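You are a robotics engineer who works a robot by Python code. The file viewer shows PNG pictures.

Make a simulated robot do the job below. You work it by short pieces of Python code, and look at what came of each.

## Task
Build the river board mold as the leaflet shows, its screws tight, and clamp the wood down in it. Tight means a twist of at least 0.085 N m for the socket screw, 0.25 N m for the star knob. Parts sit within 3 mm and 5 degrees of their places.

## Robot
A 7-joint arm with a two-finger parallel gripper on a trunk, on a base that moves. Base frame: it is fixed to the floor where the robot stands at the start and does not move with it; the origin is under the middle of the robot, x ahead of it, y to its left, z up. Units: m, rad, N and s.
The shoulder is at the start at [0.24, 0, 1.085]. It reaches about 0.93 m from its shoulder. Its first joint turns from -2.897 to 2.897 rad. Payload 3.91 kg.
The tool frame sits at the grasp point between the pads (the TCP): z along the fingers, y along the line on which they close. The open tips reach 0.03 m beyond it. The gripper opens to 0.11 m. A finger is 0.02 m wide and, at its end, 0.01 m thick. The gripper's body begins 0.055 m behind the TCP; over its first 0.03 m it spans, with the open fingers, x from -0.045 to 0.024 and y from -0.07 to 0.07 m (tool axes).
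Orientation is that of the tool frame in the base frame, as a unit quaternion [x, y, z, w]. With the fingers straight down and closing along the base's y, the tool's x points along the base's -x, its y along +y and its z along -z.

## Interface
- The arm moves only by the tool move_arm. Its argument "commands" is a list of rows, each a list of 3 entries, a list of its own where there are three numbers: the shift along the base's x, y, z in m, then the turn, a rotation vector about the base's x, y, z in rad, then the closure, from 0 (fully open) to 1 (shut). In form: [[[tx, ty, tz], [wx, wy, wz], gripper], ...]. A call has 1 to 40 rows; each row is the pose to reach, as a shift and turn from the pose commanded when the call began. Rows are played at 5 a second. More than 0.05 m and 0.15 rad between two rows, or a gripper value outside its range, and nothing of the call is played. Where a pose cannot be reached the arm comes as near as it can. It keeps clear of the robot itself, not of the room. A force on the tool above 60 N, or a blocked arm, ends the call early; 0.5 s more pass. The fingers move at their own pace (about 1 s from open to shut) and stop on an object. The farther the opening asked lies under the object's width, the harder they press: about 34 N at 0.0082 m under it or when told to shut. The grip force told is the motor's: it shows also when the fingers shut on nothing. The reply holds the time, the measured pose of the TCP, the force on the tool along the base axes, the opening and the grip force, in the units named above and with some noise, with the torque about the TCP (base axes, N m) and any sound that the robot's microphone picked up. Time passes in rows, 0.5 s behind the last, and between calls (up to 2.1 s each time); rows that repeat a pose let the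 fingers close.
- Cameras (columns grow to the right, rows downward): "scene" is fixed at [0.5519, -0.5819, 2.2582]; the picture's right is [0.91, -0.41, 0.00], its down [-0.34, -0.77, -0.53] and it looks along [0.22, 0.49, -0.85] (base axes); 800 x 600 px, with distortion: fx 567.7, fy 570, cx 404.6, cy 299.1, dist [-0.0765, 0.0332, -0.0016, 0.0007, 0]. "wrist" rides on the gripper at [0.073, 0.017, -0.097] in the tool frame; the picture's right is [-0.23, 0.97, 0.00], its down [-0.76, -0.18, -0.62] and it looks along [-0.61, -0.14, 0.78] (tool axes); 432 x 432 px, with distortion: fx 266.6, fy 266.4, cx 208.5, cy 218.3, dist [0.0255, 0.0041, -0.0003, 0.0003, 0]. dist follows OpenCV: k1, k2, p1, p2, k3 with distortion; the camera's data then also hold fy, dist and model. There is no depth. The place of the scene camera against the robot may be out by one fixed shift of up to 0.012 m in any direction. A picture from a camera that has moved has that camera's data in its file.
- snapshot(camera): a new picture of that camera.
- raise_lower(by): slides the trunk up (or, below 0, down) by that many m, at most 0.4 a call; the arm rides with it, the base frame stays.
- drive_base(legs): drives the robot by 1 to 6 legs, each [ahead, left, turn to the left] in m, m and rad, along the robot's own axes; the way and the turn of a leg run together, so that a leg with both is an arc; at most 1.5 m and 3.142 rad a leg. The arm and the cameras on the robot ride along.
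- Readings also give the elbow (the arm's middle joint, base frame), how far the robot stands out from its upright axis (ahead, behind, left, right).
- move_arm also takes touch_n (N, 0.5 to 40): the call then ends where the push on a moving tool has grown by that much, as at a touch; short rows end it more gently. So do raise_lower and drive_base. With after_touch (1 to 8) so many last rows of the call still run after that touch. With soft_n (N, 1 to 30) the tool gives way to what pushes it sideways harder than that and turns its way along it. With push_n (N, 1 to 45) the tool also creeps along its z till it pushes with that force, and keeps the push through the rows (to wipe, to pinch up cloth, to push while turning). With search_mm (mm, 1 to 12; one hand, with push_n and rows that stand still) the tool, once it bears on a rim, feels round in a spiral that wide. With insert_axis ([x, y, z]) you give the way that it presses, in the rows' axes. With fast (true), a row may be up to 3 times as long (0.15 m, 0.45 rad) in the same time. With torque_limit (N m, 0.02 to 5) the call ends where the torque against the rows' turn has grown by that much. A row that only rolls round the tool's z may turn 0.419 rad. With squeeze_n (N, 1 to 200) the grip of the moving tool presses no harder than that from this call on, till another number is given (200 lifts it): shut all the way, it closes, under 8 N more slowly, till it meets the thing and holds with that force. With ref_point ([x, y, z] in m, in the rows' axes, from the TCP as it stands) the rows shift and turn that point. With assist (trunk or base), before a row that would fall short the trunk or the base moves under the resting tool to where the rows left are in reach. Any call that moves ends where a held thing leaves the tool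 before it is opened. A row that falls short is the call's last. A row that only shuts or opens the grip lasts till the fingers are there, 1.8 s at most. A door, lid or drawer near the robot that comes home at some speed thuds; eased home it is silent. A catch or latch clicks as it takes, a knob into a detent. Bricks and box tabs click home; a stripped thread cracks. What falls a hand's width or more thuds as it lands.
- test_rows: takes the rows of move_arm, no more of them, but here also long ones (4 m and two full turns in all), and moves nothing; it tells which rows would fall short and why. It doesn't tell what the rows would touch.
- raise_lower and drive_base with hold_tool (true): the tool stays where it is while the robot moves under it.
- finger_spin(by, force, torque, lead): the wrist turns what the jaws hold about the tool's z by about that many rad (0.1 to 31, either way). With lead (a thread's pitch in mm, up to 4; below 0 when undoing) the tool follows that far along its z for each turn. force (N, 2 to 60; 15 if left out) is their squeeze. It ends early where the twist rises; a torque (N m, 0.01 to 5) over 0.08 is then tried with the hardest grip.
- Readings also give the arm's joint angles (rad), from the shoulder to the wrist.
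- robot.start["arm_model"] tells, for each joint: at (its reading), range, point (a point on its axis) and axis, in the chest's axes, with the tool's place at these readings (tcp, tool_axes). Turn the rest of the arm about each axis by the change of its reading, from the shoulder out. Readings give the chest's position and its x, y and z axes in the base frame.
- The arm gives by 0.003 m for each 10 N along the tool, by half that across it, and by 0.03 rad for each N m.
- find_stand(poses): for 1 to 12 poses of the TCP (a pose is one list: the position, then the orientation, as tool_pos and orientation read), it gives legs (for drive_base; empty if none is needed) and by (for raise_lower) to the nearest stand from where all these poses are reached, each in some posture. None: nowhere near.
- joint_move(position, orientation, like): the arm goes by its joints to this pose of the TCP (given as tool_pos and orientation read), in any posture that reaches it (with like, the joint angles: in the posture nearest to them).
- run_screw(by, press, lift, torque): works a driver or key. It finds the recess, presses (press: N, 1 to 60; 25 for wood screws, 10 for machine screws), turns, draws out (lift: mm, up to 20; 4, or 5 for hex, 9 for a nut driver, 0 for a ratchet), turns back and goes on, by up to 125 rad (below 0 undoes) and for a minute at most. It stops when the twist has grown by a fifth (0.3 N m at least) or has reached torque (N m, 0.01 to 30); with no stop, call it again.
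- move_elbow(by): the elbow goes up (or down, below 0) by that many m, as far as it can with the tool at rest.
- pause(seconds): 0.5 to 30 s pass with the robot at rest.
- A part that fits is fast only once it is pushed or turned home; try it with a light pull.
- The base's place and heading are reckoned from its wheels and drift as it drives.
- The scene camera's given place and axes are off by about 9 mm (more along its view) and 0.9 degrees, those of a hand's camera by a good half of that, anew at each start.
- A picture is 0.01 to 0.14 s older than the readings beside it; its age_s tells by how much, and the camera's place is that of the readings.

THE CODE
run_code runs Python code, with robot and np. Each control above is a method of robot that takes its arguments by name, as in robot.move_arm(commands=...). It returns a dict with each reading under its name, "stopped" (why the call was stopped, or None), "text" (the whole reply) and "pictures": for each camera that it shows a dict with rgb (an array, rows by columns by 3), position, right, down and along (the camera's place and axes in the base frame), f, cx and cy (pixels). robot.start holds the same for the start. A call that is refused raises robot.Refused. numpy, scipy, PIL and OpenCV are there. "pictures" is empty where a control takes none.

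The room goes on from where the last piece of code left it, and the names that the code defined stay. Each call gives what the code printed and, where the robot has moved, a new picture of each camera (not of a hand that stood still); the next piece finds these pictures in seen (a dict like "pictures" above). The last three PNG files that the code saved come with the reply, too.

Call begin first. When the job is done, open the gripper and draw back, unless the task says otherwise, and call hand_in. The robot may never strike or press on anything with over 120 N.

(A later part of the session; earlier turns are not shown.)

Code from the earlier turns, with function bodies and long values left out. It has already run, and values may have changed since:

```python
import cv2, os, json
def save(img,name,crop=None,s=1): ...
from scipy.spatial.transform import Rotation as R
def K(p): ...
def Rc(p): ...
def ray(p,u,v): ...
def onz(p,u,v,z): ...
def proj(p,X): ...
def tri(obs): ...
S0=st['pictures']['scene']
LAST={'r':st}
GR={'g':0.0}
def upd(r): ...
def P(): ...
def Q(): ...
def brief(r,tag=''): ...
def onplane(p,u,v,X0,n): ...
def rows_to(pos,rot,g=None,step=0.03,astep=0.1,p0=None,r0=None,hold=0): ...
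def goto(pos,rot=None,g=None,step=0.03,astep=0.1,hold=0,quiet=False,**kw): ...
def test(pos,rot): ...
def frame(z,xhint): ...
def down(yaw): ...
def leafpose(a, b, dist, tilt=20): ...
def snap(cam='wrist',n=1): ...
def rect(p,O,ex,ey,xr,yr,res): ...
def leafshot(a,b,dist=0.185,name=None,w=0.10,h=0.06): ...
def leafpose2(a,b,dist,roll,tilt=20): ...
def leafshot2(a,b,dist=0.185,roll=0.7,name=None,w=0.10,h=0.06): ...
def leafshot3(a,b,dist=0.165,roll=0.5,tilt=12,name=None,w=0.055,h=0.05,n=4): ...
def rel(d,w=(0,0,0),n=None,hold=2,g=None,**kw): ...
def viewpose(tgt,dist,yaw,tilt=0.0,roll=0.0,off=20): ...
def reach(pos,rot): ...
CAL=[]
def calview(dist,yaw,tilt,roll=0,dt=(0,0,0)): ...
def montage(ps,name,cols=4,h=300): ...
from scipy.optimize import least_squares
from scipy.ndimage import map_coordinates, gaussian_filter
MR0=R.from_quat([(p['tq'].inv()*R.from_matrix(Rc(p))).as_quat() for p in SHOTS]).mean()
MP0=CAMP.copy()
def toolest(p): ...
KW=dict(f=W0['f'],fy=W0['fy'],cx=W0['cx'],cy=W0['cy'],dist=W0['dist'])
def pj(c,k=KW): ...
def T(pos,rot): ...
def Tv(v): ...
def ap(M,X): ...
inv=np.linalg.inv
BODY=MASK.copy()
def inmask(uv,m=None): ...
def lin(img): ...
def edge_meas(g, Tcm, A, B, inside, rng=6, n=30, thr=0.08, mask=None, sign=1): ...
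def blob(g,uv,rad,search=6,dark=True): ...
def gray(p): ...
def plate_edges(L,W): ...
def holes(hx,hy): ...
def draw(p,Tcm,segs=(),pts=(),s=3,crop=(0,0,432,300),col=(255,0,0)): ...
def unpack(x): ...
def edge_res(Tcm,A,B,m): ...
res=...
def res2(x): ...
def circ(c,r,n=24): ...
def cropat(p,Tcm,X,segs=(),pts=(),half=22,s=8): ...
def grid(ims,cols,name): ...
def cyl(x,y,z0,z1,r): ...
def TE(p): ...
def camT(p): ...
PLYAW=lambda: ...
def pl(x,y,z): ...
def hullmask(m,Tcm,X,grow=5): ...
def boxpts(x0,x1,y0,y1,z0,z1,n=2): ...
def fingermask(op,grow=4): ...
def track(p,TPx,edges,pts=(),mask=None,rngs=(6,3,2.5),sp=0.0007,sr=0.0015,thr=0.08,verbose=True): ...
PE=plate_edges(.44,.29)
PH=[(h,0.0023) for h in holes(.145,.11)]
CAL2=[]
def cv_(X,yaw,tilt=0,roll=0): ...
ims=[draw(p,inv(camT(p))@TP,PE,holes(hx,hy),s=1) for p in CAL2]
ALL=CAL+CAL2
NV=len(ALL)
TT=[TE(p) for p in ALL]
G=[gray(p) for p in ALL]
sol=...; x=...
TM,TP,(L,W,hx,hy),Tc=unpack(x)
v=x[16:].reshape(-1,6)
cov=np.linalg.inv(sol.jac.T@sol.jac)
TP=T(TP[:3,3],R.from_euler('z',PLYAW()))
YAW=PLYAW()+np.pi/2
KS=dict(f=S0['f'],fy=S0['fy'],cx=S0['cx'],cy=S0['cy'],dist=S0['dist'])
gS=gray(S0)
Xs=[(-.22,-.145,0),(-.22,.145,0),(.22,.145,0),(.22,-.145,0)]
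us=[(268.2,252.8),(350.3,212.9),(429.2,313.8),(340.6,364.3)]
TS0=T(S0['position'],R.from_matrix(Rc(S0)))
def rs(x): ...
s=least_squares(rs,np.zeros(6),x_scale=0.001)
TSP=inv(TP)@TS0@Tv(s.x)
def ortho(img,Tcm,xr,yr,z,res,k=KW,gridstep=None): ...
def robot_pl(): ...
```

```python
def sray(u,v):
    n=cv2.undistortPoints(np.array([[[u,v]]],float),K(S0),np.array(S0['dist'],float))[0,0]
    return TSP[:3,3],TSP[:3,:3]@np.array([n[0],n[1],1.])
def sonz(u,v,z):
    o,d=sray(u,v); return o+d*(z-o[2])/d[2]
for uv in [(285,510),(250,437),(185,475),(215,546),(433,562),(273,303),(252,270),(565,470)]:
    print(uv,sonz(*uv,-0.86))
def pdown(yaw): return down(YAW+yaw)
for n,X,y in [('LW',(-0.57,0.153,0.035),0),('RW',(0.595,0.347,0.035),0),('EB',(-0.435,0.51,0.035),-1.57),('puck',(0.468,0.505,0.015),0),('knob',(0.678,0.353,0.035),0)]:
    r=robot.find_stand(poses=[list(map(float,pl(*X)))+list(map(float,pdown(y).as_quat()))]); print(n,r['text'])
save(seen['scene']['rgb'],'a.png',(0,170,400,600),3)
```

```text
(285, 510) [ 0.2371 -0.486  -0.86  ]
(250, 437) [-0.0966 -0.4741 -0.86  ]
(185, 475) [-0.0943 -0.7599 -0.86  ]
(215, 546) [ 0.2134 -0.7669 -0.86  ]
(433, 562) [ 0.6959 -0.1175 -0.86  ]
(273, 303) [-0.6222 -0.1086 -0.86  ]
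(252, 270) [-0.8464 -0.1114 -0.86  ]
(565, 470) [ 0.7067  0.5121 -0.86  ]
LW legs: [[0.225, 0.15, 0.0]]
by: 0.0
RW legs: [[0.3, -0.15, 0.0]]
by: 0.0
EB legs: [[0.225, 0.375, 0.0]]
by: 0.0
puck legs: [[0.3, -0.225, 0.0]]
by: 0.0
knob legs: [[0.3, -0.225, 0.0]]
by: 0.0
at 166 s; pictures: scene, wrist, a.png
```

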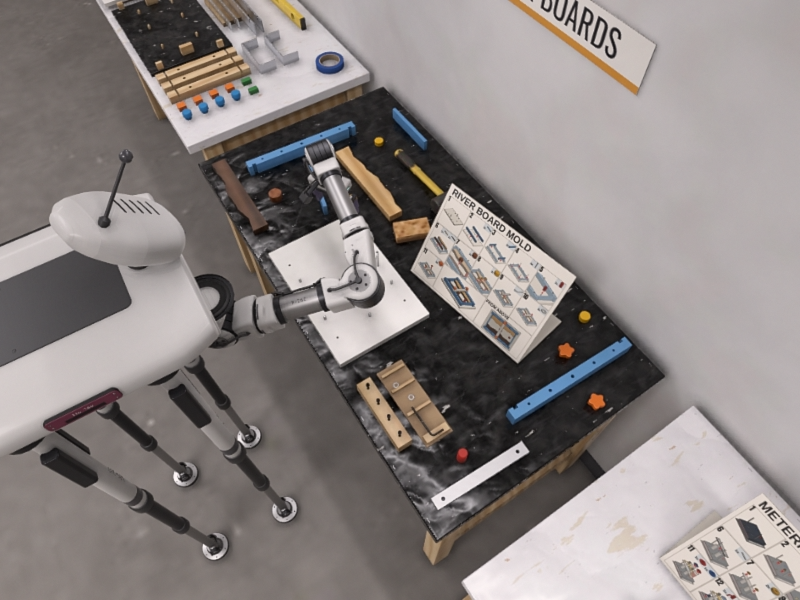

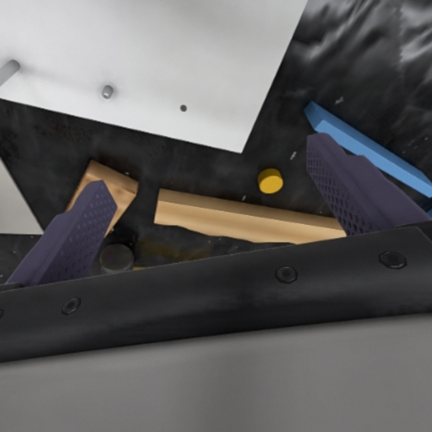

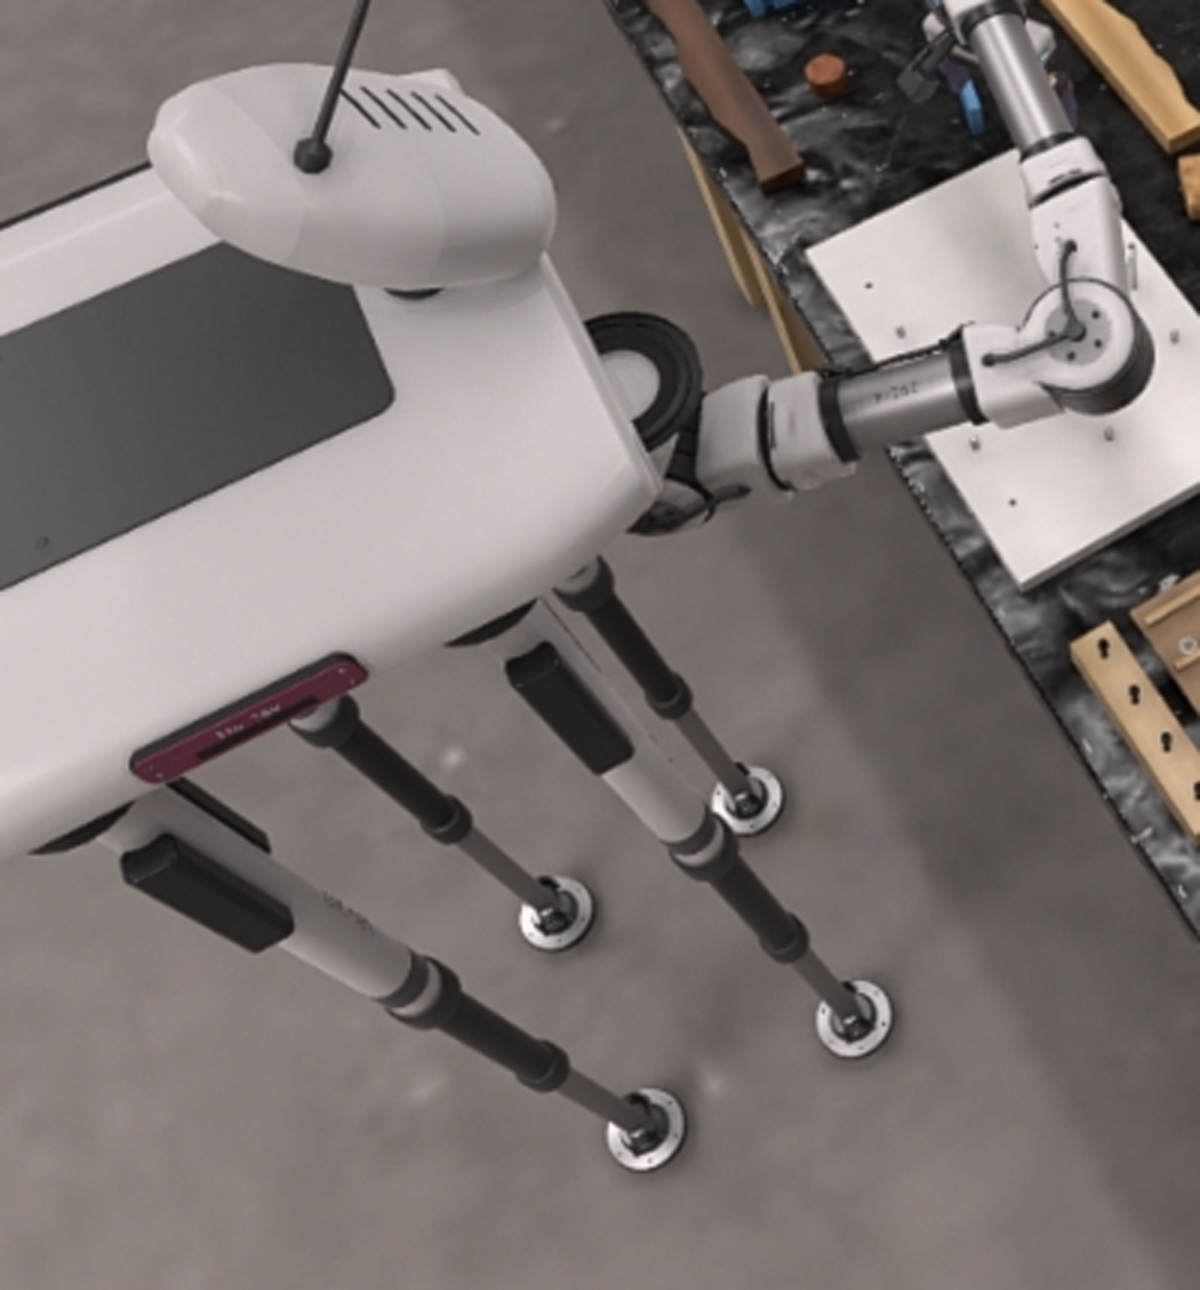

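```python
def drive_to(x,y,**kw):
    (bx,by),h=robot_pl(); d=np.array([x-bx,y-by]); fw=np.array([-np.sin(h),np.cos(h)]); lf=np.array([-np.cos(h),-np.sin(h)])
    legs=[[float(d@fw),float(d@lf),0.0]]
    if abs(h)>0.015: legs.append([0,0,float(-h)])
    t0=LAST['r']['time_s']; r=upd(robot.drive_base(legs=legs,**kw)); brief(r); print('legs',legs,'dt',round(r['time_s']-t0,1),'now',robot_pl(),r['stands out']); return r
def fitplate(ps,edges=None,pts=None,masks=None,rngs=(12,6,3,2.5),verbose=True,thr=0.08):
    """re-estimate the plate's x, y, yaw (z lightly) in the odometry frame"""
    global TP,YAW
    edges=PE if edges is None else edges; pts=PH if pts is None else pts
    TP1=fitobj(ps,TP,edges,pts,masks,rngs,verbose,thr=thr)
    TP=TP1; YAW=PLYAW()+np.pi/2
def fitobj(ps,T0,edges,pts=(),masks=None,rngs=(12,6,3,2.5),verbose=True,sz=0.0003,thr=0.08,sxy=0.02,syaw=0.05):
    n=len(ps);gs=[p.get('g',None) if p.get('g',None) is not None else gray(p) for p in ps];TTs=[TE(p) for p in ps];x=np.zeros(4+6*n)
    masks=[None]*n if masks is None else masks
    To=lambda x:T0@T(x[:3],R.from_euler('z',x[3]))
    Tcs=lambda x:[inv(TTs[i]@Tv(x[4+6*i:10+6*i])@TM)@To(x) for i in range(n)]
    for rng in rngs:
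        Tc=Tcs(x);EMs=[];hms=[]
        for i in range(n):
            Es=edges[i] if isinstance(edges,dict) else edges
            EMs.append([(e_,edge_meas(gs[i],Tc[i],e_[0],e_[1],e_[2],rng=rng,n=max(6,int(np.linalg.norm(np.subtract(e_[0],e_[1]))/0.006)),thr=thr,mask=masks[i],sign=(e_[3] if len(e_)>3 else 1))) for e_ in Es]);hm=[]
            for X,rad in pts:
                c=ap(Tc[i],X)
                if c[2]<0.02 or max(abs(c[0]),abs(c[1]))>c[2]: continue
                uv=pj(c)
                if inmask(uv[None]+np.array([[0,0],[5,0],[-5,0],[0,5],[0,-5]]),masks[i]).all():
                    b,con=blob(gs[i],uv,rad*266/c[2],search=rng)
                    if con>0.08: hm.append((X,b))
            hms.append(hm)
        def rs(x):
            Tc=Tcs(x);v=x[4:].reshape(-1,6);r=[x[:2]/sxy,[x[2]/sz,x[3]/syaw],(v[:,:3]/0.00045).ravel(),(v[:,3:]/0.001).ravel()]
            for i in range(n):
                for e_,m in EMs[i]:
                    if len(m): r.append(edge_res(Tc[i],e_[0],e_[1],m)/(0.3*max(1,np.sqrt(len(m)/6))))
                for X,b in hms[i]: r.append((pj(ap(Tc[i],X))-b)/0.25)
            return np.concatenate(r)
        s=least_squares(rs,x,loss='soft_l1',f_scale=1.5,x_scale=0.001,max_nfev=30);x=s.x
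    if verbose:
        sd=np.sqrt(np.diag(np.linalg.inv(s.jac.T@s.jac)))
        print('fit n',[[len(m) for _,m in E] for E in EMs],[len(h) for h in hms],'cost',round(s.cost,1),'shift mm',(x[:3]*1000).round(2),'yaw',round(np.degrees(x[3]),2),'sd',(sd[:3]*1000).round(2),round(np.degrees(sd[3]),2))
    for i,p in enumerate(ps): p['Tt']=TTs[i]@Tv(x[4+6*i:10+6*i])
    return To(x)
def mv(X,yaw=None,tilt=0,roll=0,check=True,**kw):
    rot=Q() if yaw is None else pdown(yaw)*R.from_euler('y',np.radians(tilt))*R.from_euler('x',np.radians(roll))
    pos=pl(*X)
    if check:
        t=reach(pos,rot)
        if not t.startswith('every'): raise RuntimeError('unreachable %s: %s'%(X,t))
    kw.setdefault('quiet',True)
    return goto(pos,rot,**kw)
def look(X,yaw=None,tilt=0,roll=0,n=2,**kw):
    mv(X,yaw,tilt,roll,hold=3,**kw); return snap(n=n)
def here():
    Tt=inv(TP)@T(P(),Q()); return Tt[:3,3]
mv((0.0,-0.03,0.22),0)
drive_to(-0.25,-0.56)
a=look((-0.13,0.0,0.2),0); b=look((-0.12,0.0,0.2),-1.57)
fitplate([a,b])
grid([draw(p,inv(p['Tt']@TM)@TP,PE,holes(hx,hy),s=2) for p in (a,b)],2,'a.png')
print(robot_pl())
```

```text
t 171.2 pos [0.7245, 0.6555, 1.097] q [-0.096, 0.995, 0.0, -0.002] F [0.4, -0.4, -0.4] T [0.02, 0.03, 0.02] open 0.1099 gf 0.1 stopped None
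legs [[0.04256898297303864, 0.30794899112735274, 0.0], [0, 0, 0.02513391131443951]] dt 3.4 now (array([-0.2492, -0.5591]), np.float64(-0.006901689174539538)) [0.624, 0.34, 0.34, 0.34]
fit n [[0, 0, 45, 34], [38, 0, 22, 7]] [2, 2] cost 6.6 shift mm [ 4.98 -0.45  0.18] yaw -0.22 sd [0.37 0.4  0.26] 0.06
(array([-0.2523, -0.5596]), np.float64(-0.0029320002803482903))
at 177 s; pictures: scene, wrist, a.png
```

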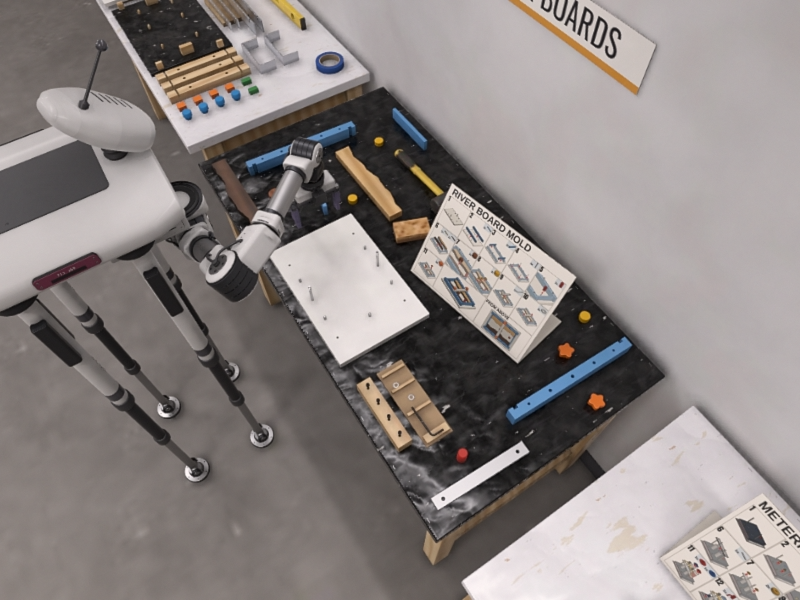

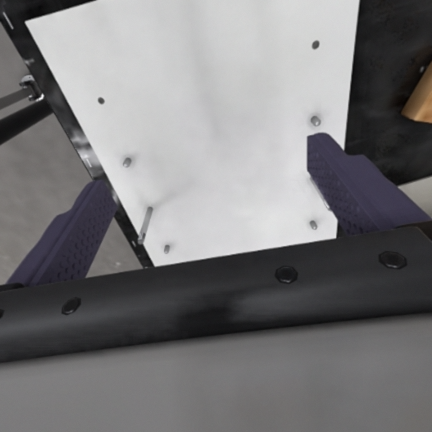

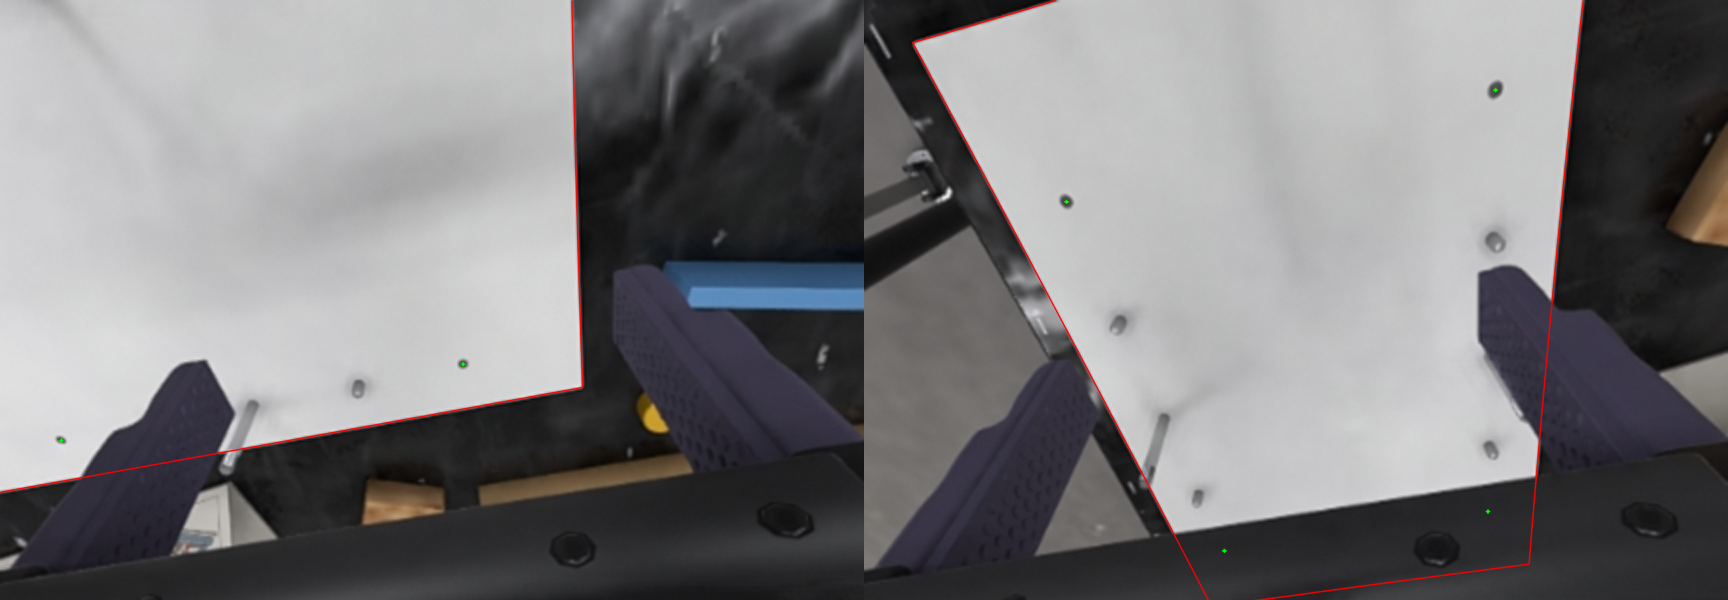

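```python
v1=look((-0.55,0.15,0.17),-1.57); print(LAST['r']['joint angles'])
v2=look((-0.57,0.05,0.14),0); print(LAST['r']['joint angles'])
v3=look((-0.57,0.2,0.14),0); print(LAST['r']['joint angles'])
def po(p,xr,yr,z,res=0.0005,gs=0.02): return ortho(p['rgb'],inv(p.get('Tt',TE(p))@TM)@TP,xr,yr,z,res,KW,gs)
grid([po(p,(-0.66,-0.46),(-0.08,0.40),0.022) for p in (v1,v2,v3)],3,'a.png')
montage([v1,v2,v3],'b.png',3)
```

```text
[0.206, 1.927, -1.524, 1.473, -1.223, 1.655, -0.284]
[0.208, 1.791, -1.4, 1.785, -1.319, 1.684, -1.536]
[0.082, 1.777, -1.477, 1.243, -1.403, 1.73, -1.955]
at 187 s; pictures: scene, wrist, a.png, b.png
```

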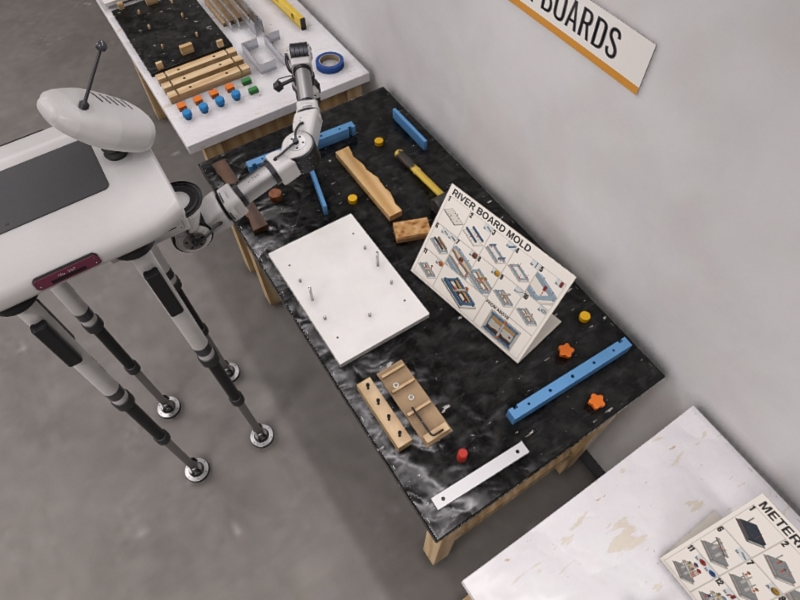

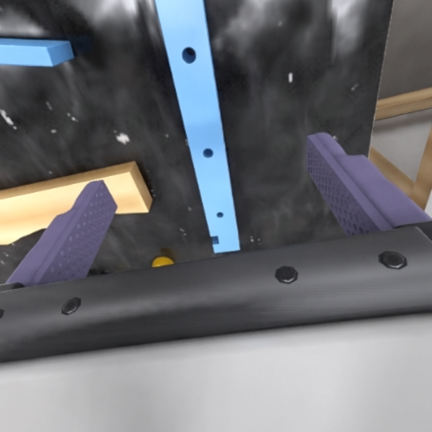

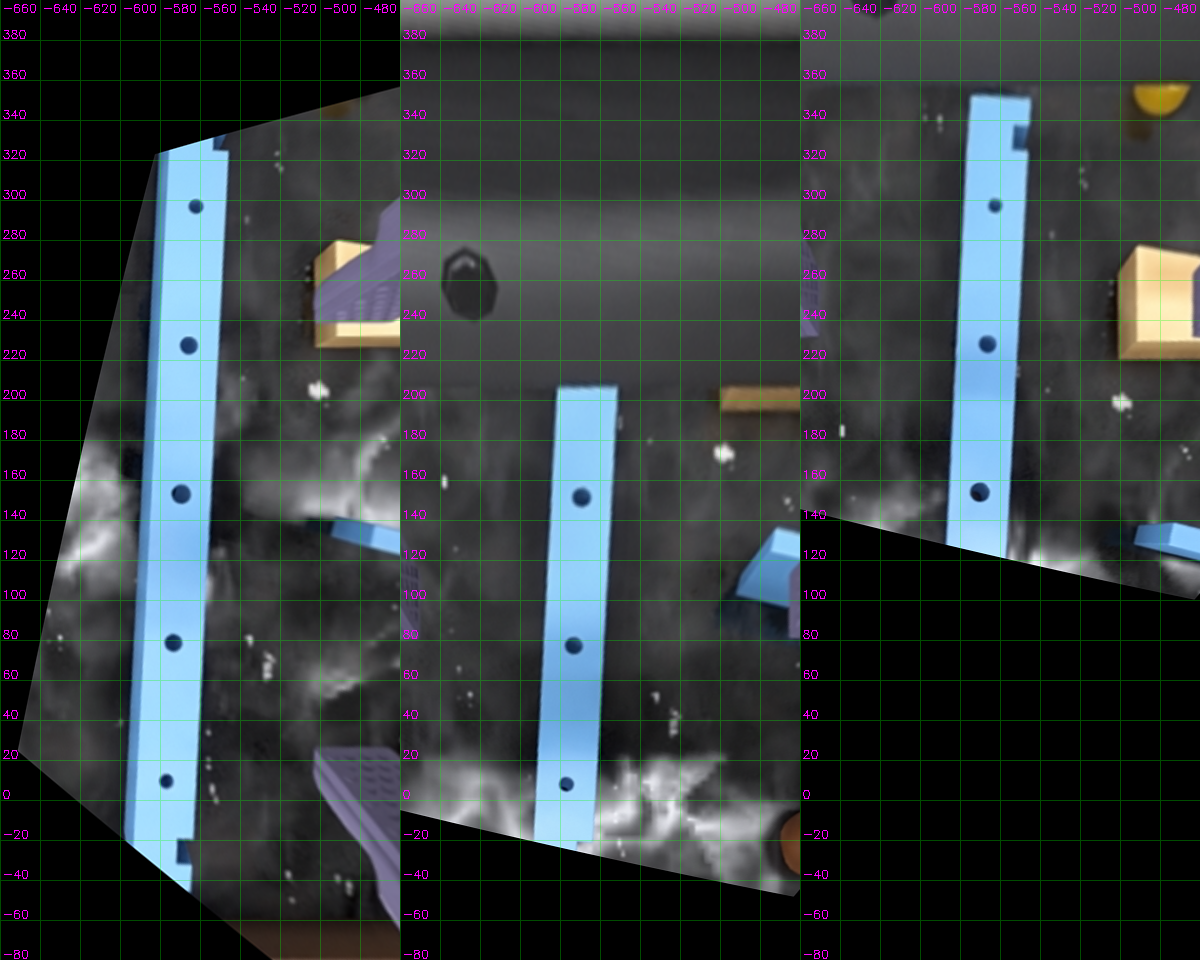

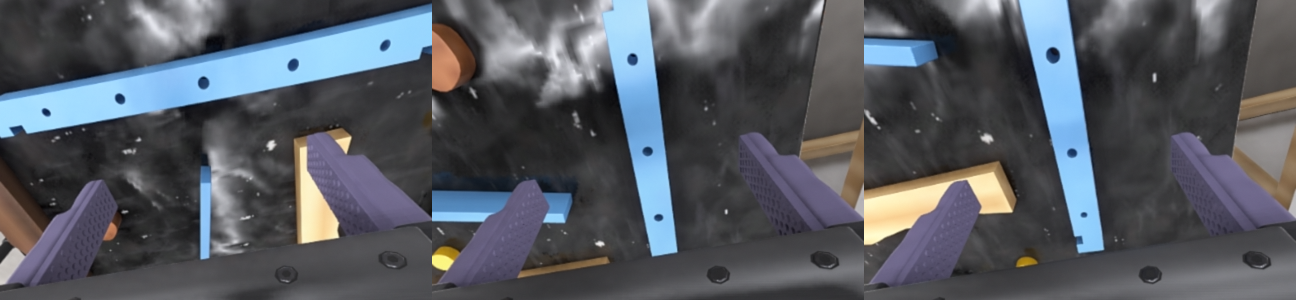

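```python
def blue(p): return p['rgb'][...,2].astype(float)/255
WH=[((0,0,0),0.005),((.075,0,0),0.0044),((-.075,0,0),0.0044),((.145,0,0),0.0035),((-.145,0,0),0.0035)]
def vis_edges(Tcm,poly,h):
    """silhouette edges of a convex prism (top polygon ccw at z=0, height h)"""
    cam=inv(Tcm)[:3,3];out=[]
    for i in range(len(poly)):
        a=np.array([*poly[i],0.]);b=np.array([*poly[(i+1)%len(poly)],0.]);d=(b-a)/np.linalg.norm(b-a);n=np.array([d[1],-d[0],0])
        if (cam-a)@n<-0.002: out.append((a,b,-n))
    return out
def wall_edges(Tcm):
    E=[((-.168,-.015,0),(.168,-.015,0),(0,1,0)),((-.2,.015,0),(.2,.015,0),(0,-1,0)),((.2,-.013,0),(.2,.013,0),(-1,0,0)),((-.2,-.013,0),(-.2,.013,0),(1,0,0))]
    cam=inv(Tcm)[:3,3]
    return [e_ for e_ in E if (cam-np.array(e_[0]))@np.array(e_[2])>0.002]
WOUT=[((-.2,-.015,0),(.2,-.015,0)),((-.2,.015,0),(.2,.015,0)),((.2,-.015,0),(.2,.015,0)),((-.2,-.015,0),(-.2,.015,0))]+[circ(X,r) for X,r in WH]+[((s*x_,-.015,0),(s*x_,-.008,0)) for s in(-1,1) for x_ in(.172,.185)]+[((s*.172,-.008,0),(s*.185,-.008,0)) for s in(-1,1)]
TW=TP@T([-0.5695,0.153,0.020],R.from_euler('z',np.radians(87.1)))
vs=[v1,v2,v3]
for p in vs: p['g']=blue(p)
TW=fitobj(vs,TW,{i:wall_edges(inv(camT(p))@TW) for i,p in enumerate(vs)},WH,rngs=(5,3,2.5),sz=0.005)
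def show(Tx): 
    M=inv(TP)@Tx; print((M[:3,3]*1000).round(2),np.degrees(R.from_matrix(M[:3,:3]).as_euler('xyz')).round(2))
show(TW)
save(draw(v1,inv(v1['Tt']@TM)@TW,WOUT+[((-.2,.015,-.04),(.2,.015,-.04))],s=4,crop=(0,0,432,160)),'a.png')
save(draw(v3,inv(v3['Tt']@TM)@TW,WOUT,s=5,crop=(120,0,280,270)),'b.png')
```

```text
fit n [[56, 0, 0], [36, 37, 0, 0], [33, 0, 0]] [5, 3, 3] cost 9.9 shift mm [0.29 0.08 0.11] yaw -0.1 sd [0.34 0.31 0.35] 0.05
[-569.57  153.29   20.11] [ 0.  0. 87.]
at 187 s; pictures: a.png, b.png
```

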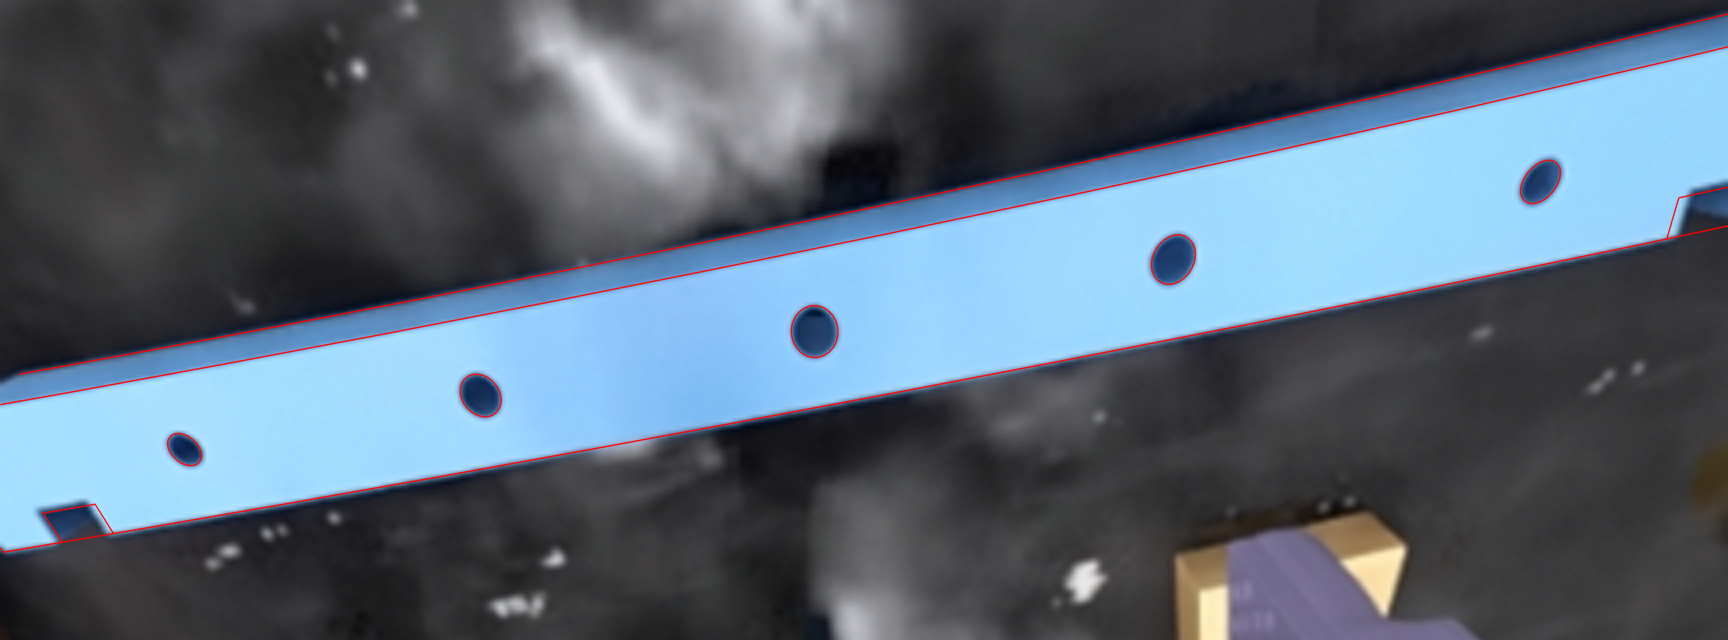

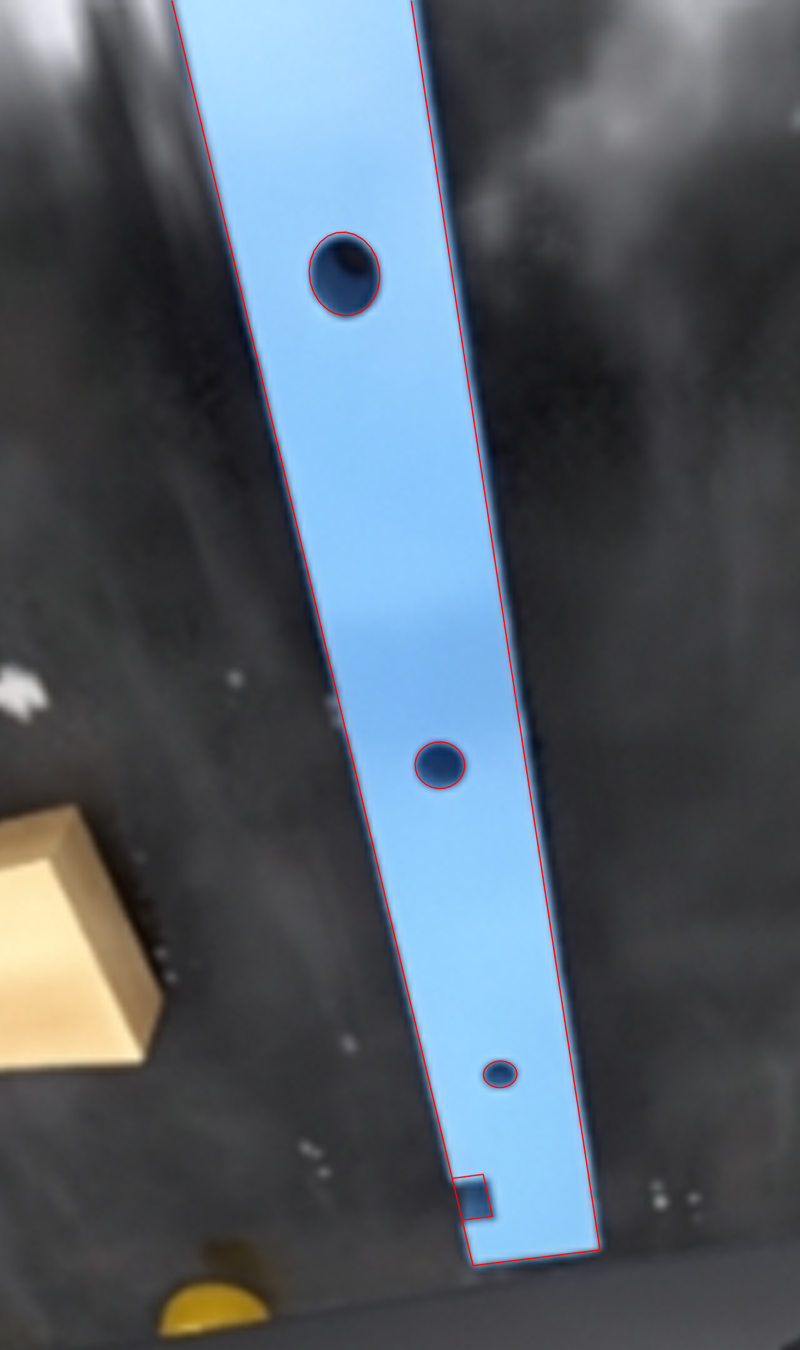

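```python
def gop(op): return float(np.clip(1-op/0.11,0,1))
def cur():
    r=LAST['r']
    p=r['pictures'].get('wrist') if r.get('pictures') else None
    if p is None: p=robot.snapshot(camera='wrist')['pictures']['wrist']
    p=dict(p);p['tp']=P();p['tq']=Q(); return TE(p)
def toT(Tg,step=0.03,astep=0.1,hold=2,g=None,T0=None,check=False,**kw):
    T0=cur() if T0 is None else T0
    if g is not None: GR['g']=g
    rows=rows_to(Tg[:3,3],R.from_matrix(Tg[:3,:3]),GR['g'],step,astep,T0[:3,3],R.from_matrix(T0[:3,:3]),hold)
    if check:
        t=robot.test_rows(commands=rows)['text']
        if not t.startswith('every'): raise RuntimeError(t)
    r=upd(robot.move_arm(commands=rows,**kw))
    if r['stopped']: brief(r)
    return r
def up_(Tg,dz): M=Tg.copy();M[2,3]+=dz;return M
def err(Tg,T0=None):
    T0=cur() if T0 is None else T0
    d=TP[:3,:3].T@(T0[:3,3]-Tg[:3,3]);w=TP[:3,:3].T@R.from_matrix(T0[:3,:3]@Tg[:3,:3].T).as_rotvec()
    print('err mm',(d*1000).round(2),'deg',np.degrees(w).round(2)); return d,w
def grip(g,n=6,**kw):
    GR['g']=g; r=upd(robot.move_arm(commands=[[[0,0,0],[0,0,0],float(g)]]*n,**kw)); brief(r); return r
FLIP=T([0,0,0],R.from_quat([0,1,0,0]))   # tool x = -X of the object, tool y = +Y
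Tg=TW@T([0,0,0.003],R.identity())@FLIP
toT(up_(Tg,0.07),g=gop(0.06),check=True,hold=4)
toT(up_(Tg,0.035)); err(up_(Tg,0.035))
toT(Tg,step=0.01,touch_n=8); err(Tg)
p=snap(n=2); save(draw(p,inv(camT(p))@TW,WOUT,s=3),'a.png')
```

```text
err mm [ 0.27 -0.6   0.84] deg [-0.01 -0.3  -0.28]
err mm [ 0.04 -0.05 -0.99] deg [0.34 0.07 0.25]
at 191 s; pictures: scene, wrist, a.png
```

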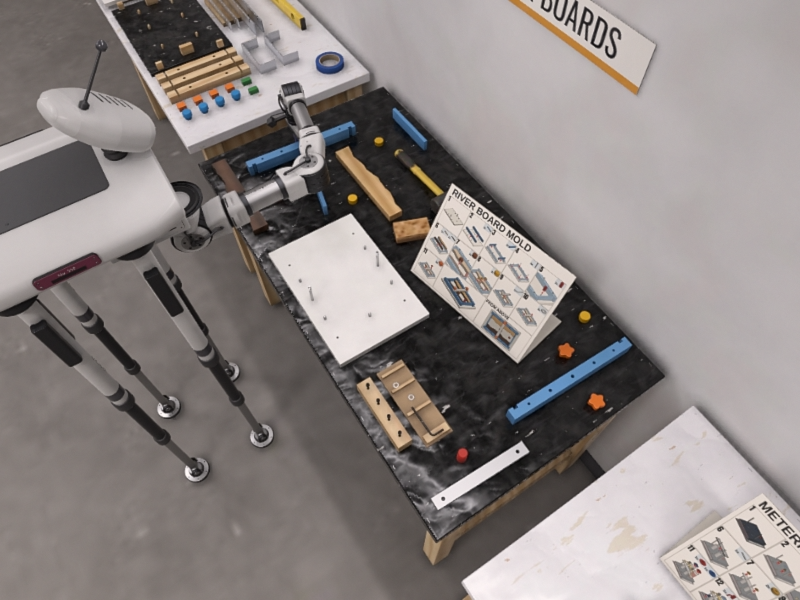

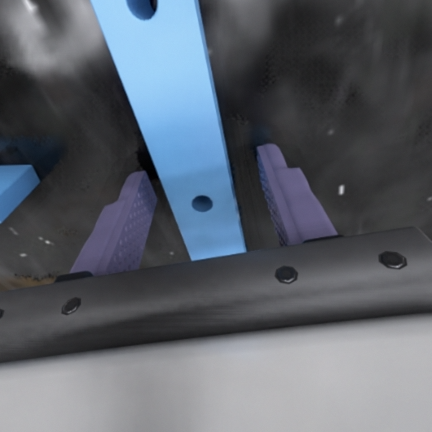

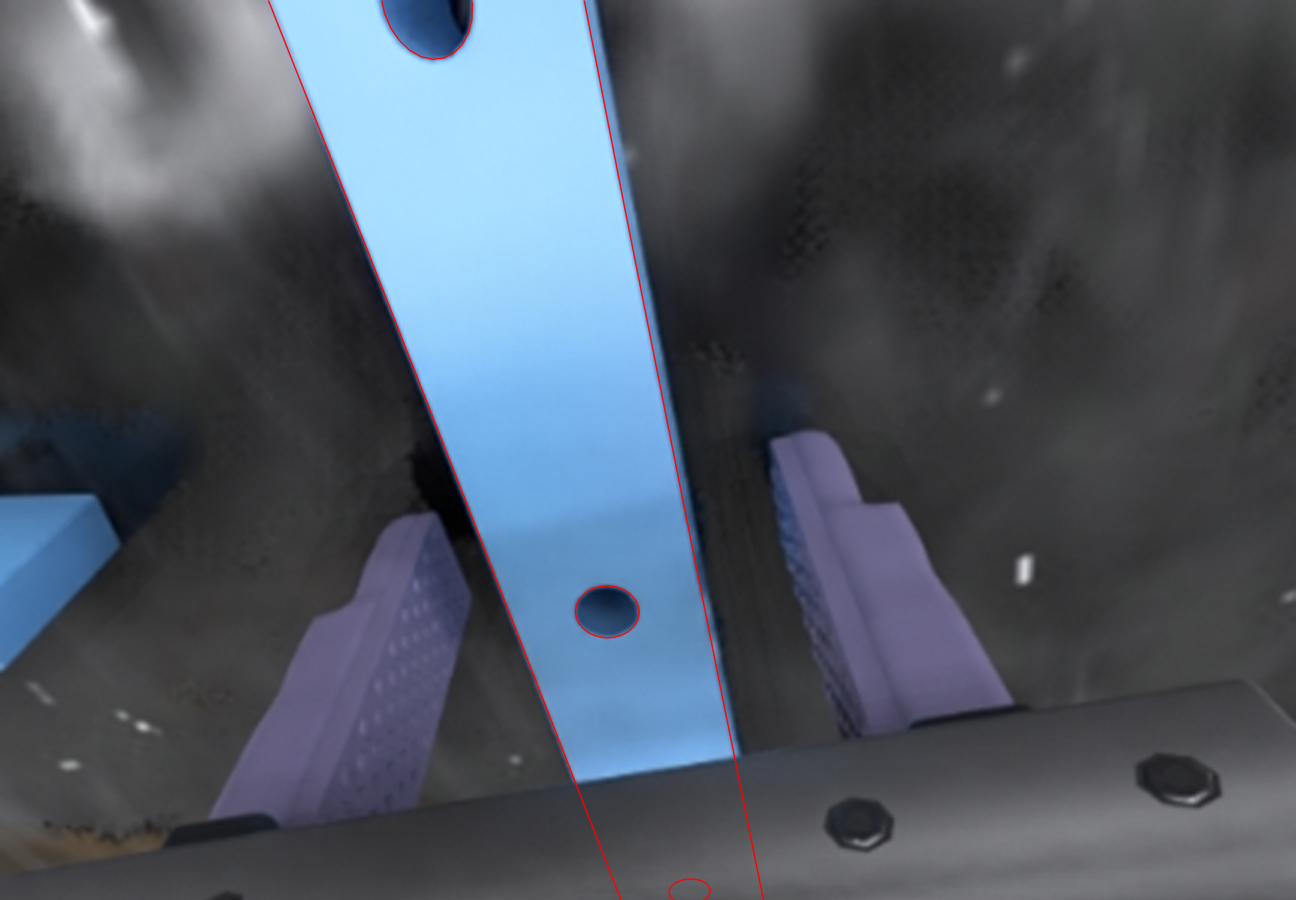

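```python
grip(1.0,n=8)
p=snap(n=2); THW=inv(TE(p))@TW
r=rel((0,0,0.015),n=3,hold=3); brief(r)
r=rel((0,0,0.115),hold=4); brief(r)
p2=snap(n=3)
print(THW)
grid([draw(q,inv(TM)@THW,WOUT,s=3,crop=(70,0,300,290)) for q in (p,p2)],2,'a.png')
```

```text
t 193.6 pos [0.8131, 0.9246, 0.9005] q [-0.065, 0.998, 0.002, 0.003] F [0.3, 0.0, -0.3] T [-0.03, 0.0, -0.03] open 0.0298 gf 34.4 stopped None
    ['mean force: [0.09, 0.4, 0.15]', "joints allow a turn about the tool's z of: [4.712, -1.222]"]
 t 194.8 pos [0.8147, 0.9261, 0.9159] q [-0.065, 0.998, 0.002, 0.002] F [0.4, -0.5, -3.3] T [0.02, 0.0, 0.03] open 0.0298 gf 34.0 stopped None
    ['mean force: [-0.2, -0.11, -4.09]', "joints allow a turn about the tool's z of: [4.712, -1.222]"]
 t 196.5 pos [0.8147, 0.9237, 1.03] q [-0.065, 0.998, 0.002, 0.002] F [0.7, 0.6, -4.2] T [0.02, -0.01, -0.02] open 0.0298 gf 33.9 stopped None
    ['mean force: [0.37, 0.06, -4.16]', "joints allow a turn about the tool's z of: [4.887, -1.222]"]
[[-1.     -0.0046 -0.0042  0.0002]
 [-0.0046  1.      0.0035 -0.    ]
 [ 0.0042  0.0035 -1.      0.0026]
 [ 0.      0.      0.      1.    ]]
at 197 s; pictures: scene, wrist, a.png
```

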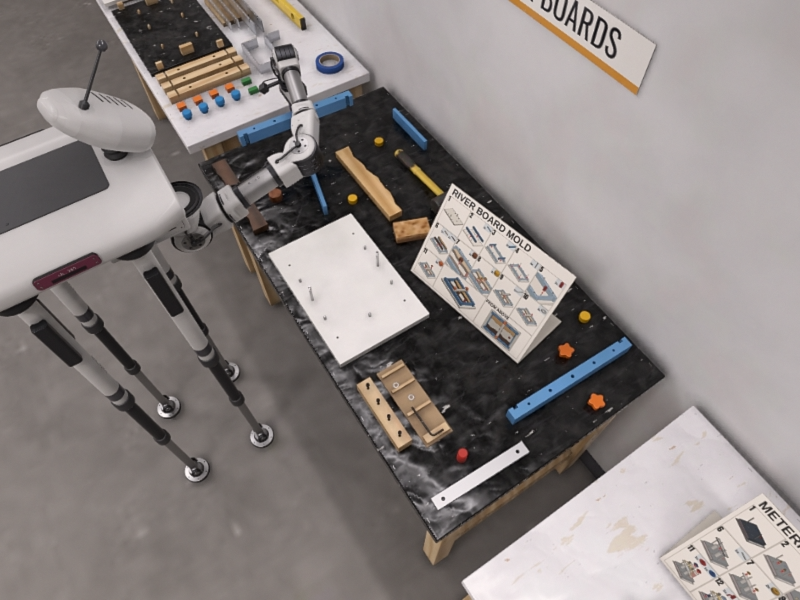

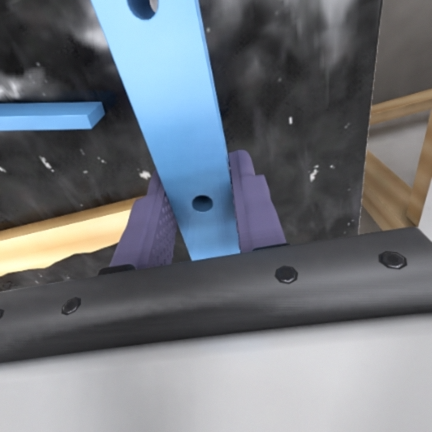

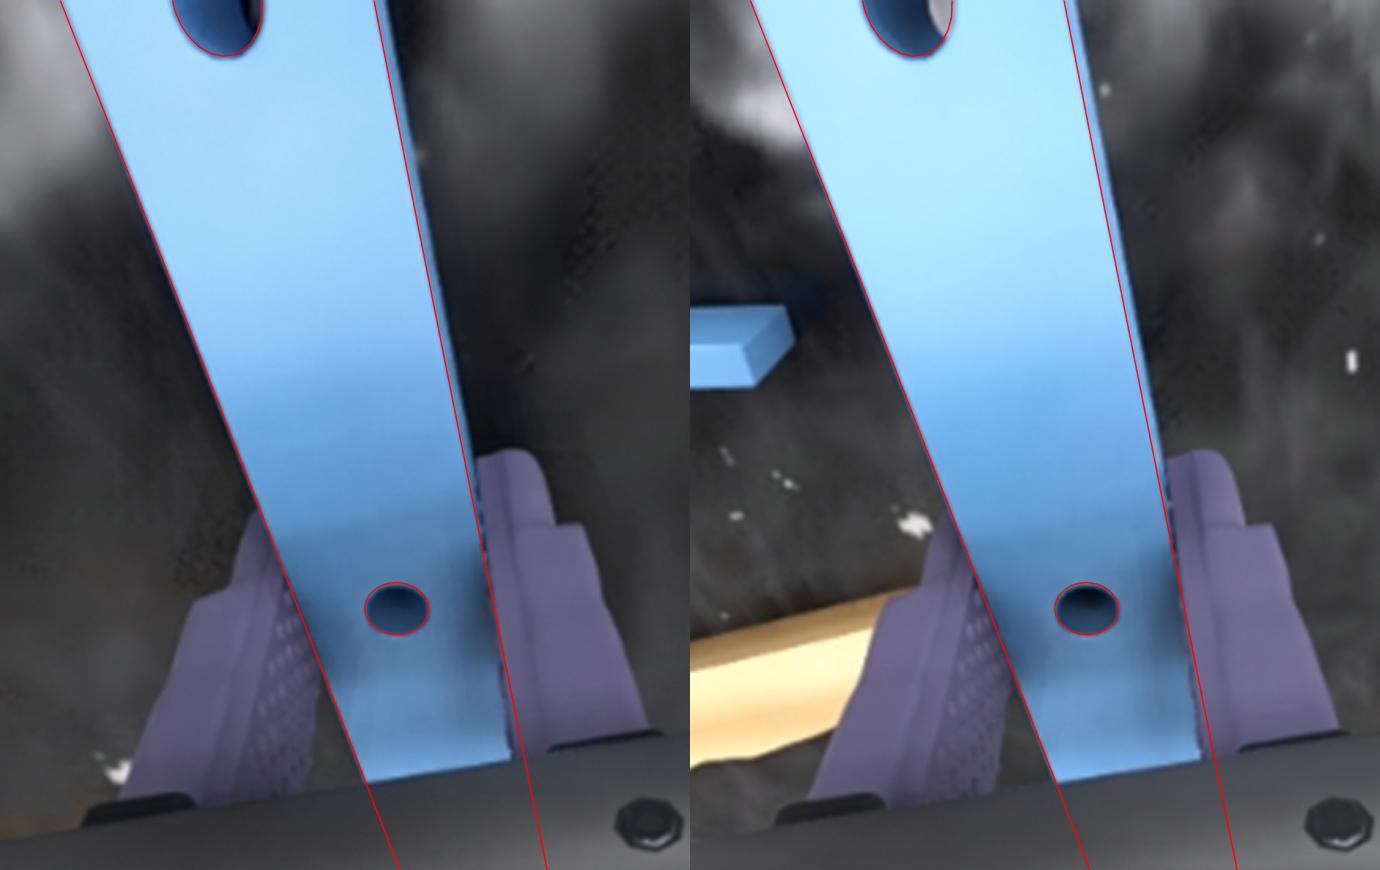

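```python
def seg_s(A,B,inside,sign=1,step=0.004):
    A=np.array(A,float);B=np.array(B,float);n=max(3,int(np.linalg.norm(B-A)/step));t=(np.arange(n)+0.5)/n
    return dict(X=A+t[:,None]*(B-A),D=np.tile((B-A)/np.linalg.norm(B-A),(n,1)),I=np.tile(np.array(inside,float),(n,1)),sign=sign)
def circ_s(c,r,sign=1,n=20,a0=0,a1=2*np.pi):
    # sign +1: bright disc, -1: dark hole
    a=a0+(np.arange(n)+0.5)/n*(a1-a0);u=np.stack([np.cos(a),np.sin(a),0*a],1)
    return dict(X=np.array(c,float)+r*u,D=np.stack([-np.sin(a),np.cos(a),0*a],1),I=-u,sign=sign)
def meas(g,Tcm,c_,rng,thr,mask):
    g=c_.get('g',g);thr=c_.get('thr',thr);mask=c_.get('mask',mask)
    X=c_['X'];c=ap(Tcm,X);ok=(c[:,2]>0.02)&(np.abs(c[:,0])<1.2*c[:,2])&(np.abs(c[:,1])<1.2*c[:,2])
    c[~ok]=[0,0,1]
    uv=pj(c);d=pj(c+c_['D']@Tcm[:3,:3].T*1e-4)-uv;d/=np.linalg.norm(d,axis=1)[:,None]+1e-12
    nn=np.stack([d[:,1],-d[:,0]],1);di=pj(c+c_['I']@Tcm[:3,:3].T*1e-4)-uv;nn*=-np.sign((nn*di).sum(1))[:,None]
    s=np.arange(-rng-2,rng+2.01,0.25);out=[]
    for i in np.where(ok)[0]:
        pts=uv[i]+s[:,None]*nn[i]
        if not inmask(pts,mask).all(): continue
        pr=np.mean([map_coordinates(g,[(pts+k*d[i])[:,1],(pts+k*d[i])[:,0]],order=1,mode='nearest') for k in(-0.7,0,0.7)],0)
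        gr=-np.gradient(gaussian_filter(pr,2))*4; gr=np.abs(gr) if c_['sign']==0 else gr*c_['sign']
        j=np.argmax(gr[8:-8])+8
        if gr[j]<thr or j in(8,len(s)-9): continue
        w=np.clip(gr[j-6:j+7]-0.3*gr[j],0,None);sj=(w*s[j-6:j+7]).sum()/w.sum()
        out.append((*X[i],*(uv[i]+sj*nn[i]),*nn[i]))
    return np.array(out).reshape(-1,7)
def mres(Tcm,m,sig=0.3): return ((pj(ap(Tcm,m[:,:3]))-m[:,3:5])*m[:,5:7]).sum(1)/(sig*max(1,np.sqrt(len(m)/8)))
def fit6(g,Tfun,curves,sig,mask,rngs=(4,2.5,2),thr=0.04,verbose=True,tag=''):
    """Tfun(x)->camera-from-model transform; sig: prior sigmas of x"""
    sig=np.array(sig,float);x=np.zeros(len(sig))
    for rng in rngs:
        ms=[meas(g,Tfun(x),c_,rng,thr,mask) for c_ in curves]
        def rs(x):
            Tc=Tfun(x);return np.concatenate([x/sig]+[mres(Tc,m) for m in ms if len(m)])
        s=least_squares(rs,x,loss='soft_l1',f_scale=1.5,x_scale=0.001,max_nfev=40);x=s.x
    if verbose:
        sd=np.sqrt(np.diag(np.linalg.inv(s.jac.T@s.jac)))
        print(tag,'n',[len(m) for m in ms],'cost',round(s.cost,1),'x(1e-3)',(x*1000).round(2),'sd',(sd*1000).round(2))
    return x,ms
def inhand(p,TH,curves,g=None,sig=(.002,.0003,.002,.002,.005,.002),mask=None,**kw):
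    g=gray(p) if g is None else g
    x,ms=fit6(g,lambda x:inv(TM)@TH@Tv(x),curves,sig,mask,tag='inhand',**kw); return TH@Tv(x)
def locate(p,curves,mask,g=None,TPx=None,sp=0.0006,sr=0.0012,**kw):
    """tool pose in the plate's frame, refined on the picture"""
    g=gray(p) if g is None else g; T0=inv(TP if TPx is None else TPx)@TE(p)
    x,ms=fit6(g,lambda x:inv(T0@Tv(x)@TM),curves,[sp]*3+[sr]*3,mask,tag='locate',**kw); return T0@Tv(x)
def pshow(M,tag=''): print(tag,(M[:3,3]*1000).round(2),np.degrees(R.from_matrix(M[:3,:3]).as_euler('xyz')).round(2))
def pin_s(x,y,z0,z1,r,cam):
    d=np.array([x,y])-cam[:2];L_=np.linalg.norm(d);d/=L_;n=np.array([-d[1],d[0]]);sa=r/L_;ca=np.sqrt(1-sa*sa)
    out=[]
    for s in(-1,1):
        o=s*n*ca-d*sa; q=np.array([x,y])+r*o
        out.append(seg_s((*q,z0),(*q,z1),(-o[0],-o[1],0),-1,step=0.002))
    return out
PCUR=[seg_s(*e_) for e_ in PE]+[circ_s(h,0.0025,-1,12) for h in holes(.145,.11)]
M0=cv2.erode(BODY,np.ones((7,7),np.uint8));M0[:2]=0;M0[:,:2]=0;M0[:,-2:]=0
WC=[circ_s((0,0,0),0.005,-1),circ_s((-.075,0,0),0.0044,-1,30),seg_s((-.08,-.015,0),(-.03,-.015,0),(0,1,0),1)]
THW=inhand(p2,THW,WC,g=blue(p2),mask=M0); print(THW)
mv((-0.35,0.05,0.16),-0.6); mv((-0.2,0.08,0.16),-1.57)
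def tool_for(Tobj_pl,TH): return TP@Tobj_pl@inv(TH)
TWF=T([0,0.11,0.04],R.identity())
toT(up_(tool_for(TWF,THW),0.085),hold=3,check=True)
def wallmask(THW): return hullmask(fingermask(0.03),inv(TM)@THW,boxpts(-.1,.06,-.015,.015,-.04,0,9),4)
p=snap(n=2); mk=wallmask(THW)
Tt=locate(p,PCUR,mk); pshow(Tt@THW,'wall')
im=draw(p,inv(Tt@TM),PE+cyl(0,.11,0,.066,.004)+cyl(-.075,.11,0,.012,.004)+cyl(0,-.11,0,.066,.004)+cyl(.135,0,0,.012,.004),holes(hx,hy),s=3); save(im,'a.png')
```

```text
inhand n [20, 14, 11] cost 10.0 x(1e-3) [ 0.27  0.06  0.19  0.32 -0.55 -0.25] sd [0.04 0.07 0.15 2.   3.94 1.18]
[[-1.     -0.0048 -0.0036 -0.0001]
 [-0.0048  1.      0.0032  0.    ]
 [ 0.0036  0.0032 -1.      0.0024]
 [ 0.      0.      0.      1.    ]]
locate n [14, 0, 24, 0, 0, 0, 0, 0] cost 1.8 x(1e-3) [ 0.    0.11  0.45 -0.47  0.26 -0.67] sd [0.6  0.18 0.33 1.12 1.19 1.18]
wall [ -1.46 110.64 124.23] [-0.06 -0.13 -0.27]
at 204 s; pictures: scene, wrist, a.png
```

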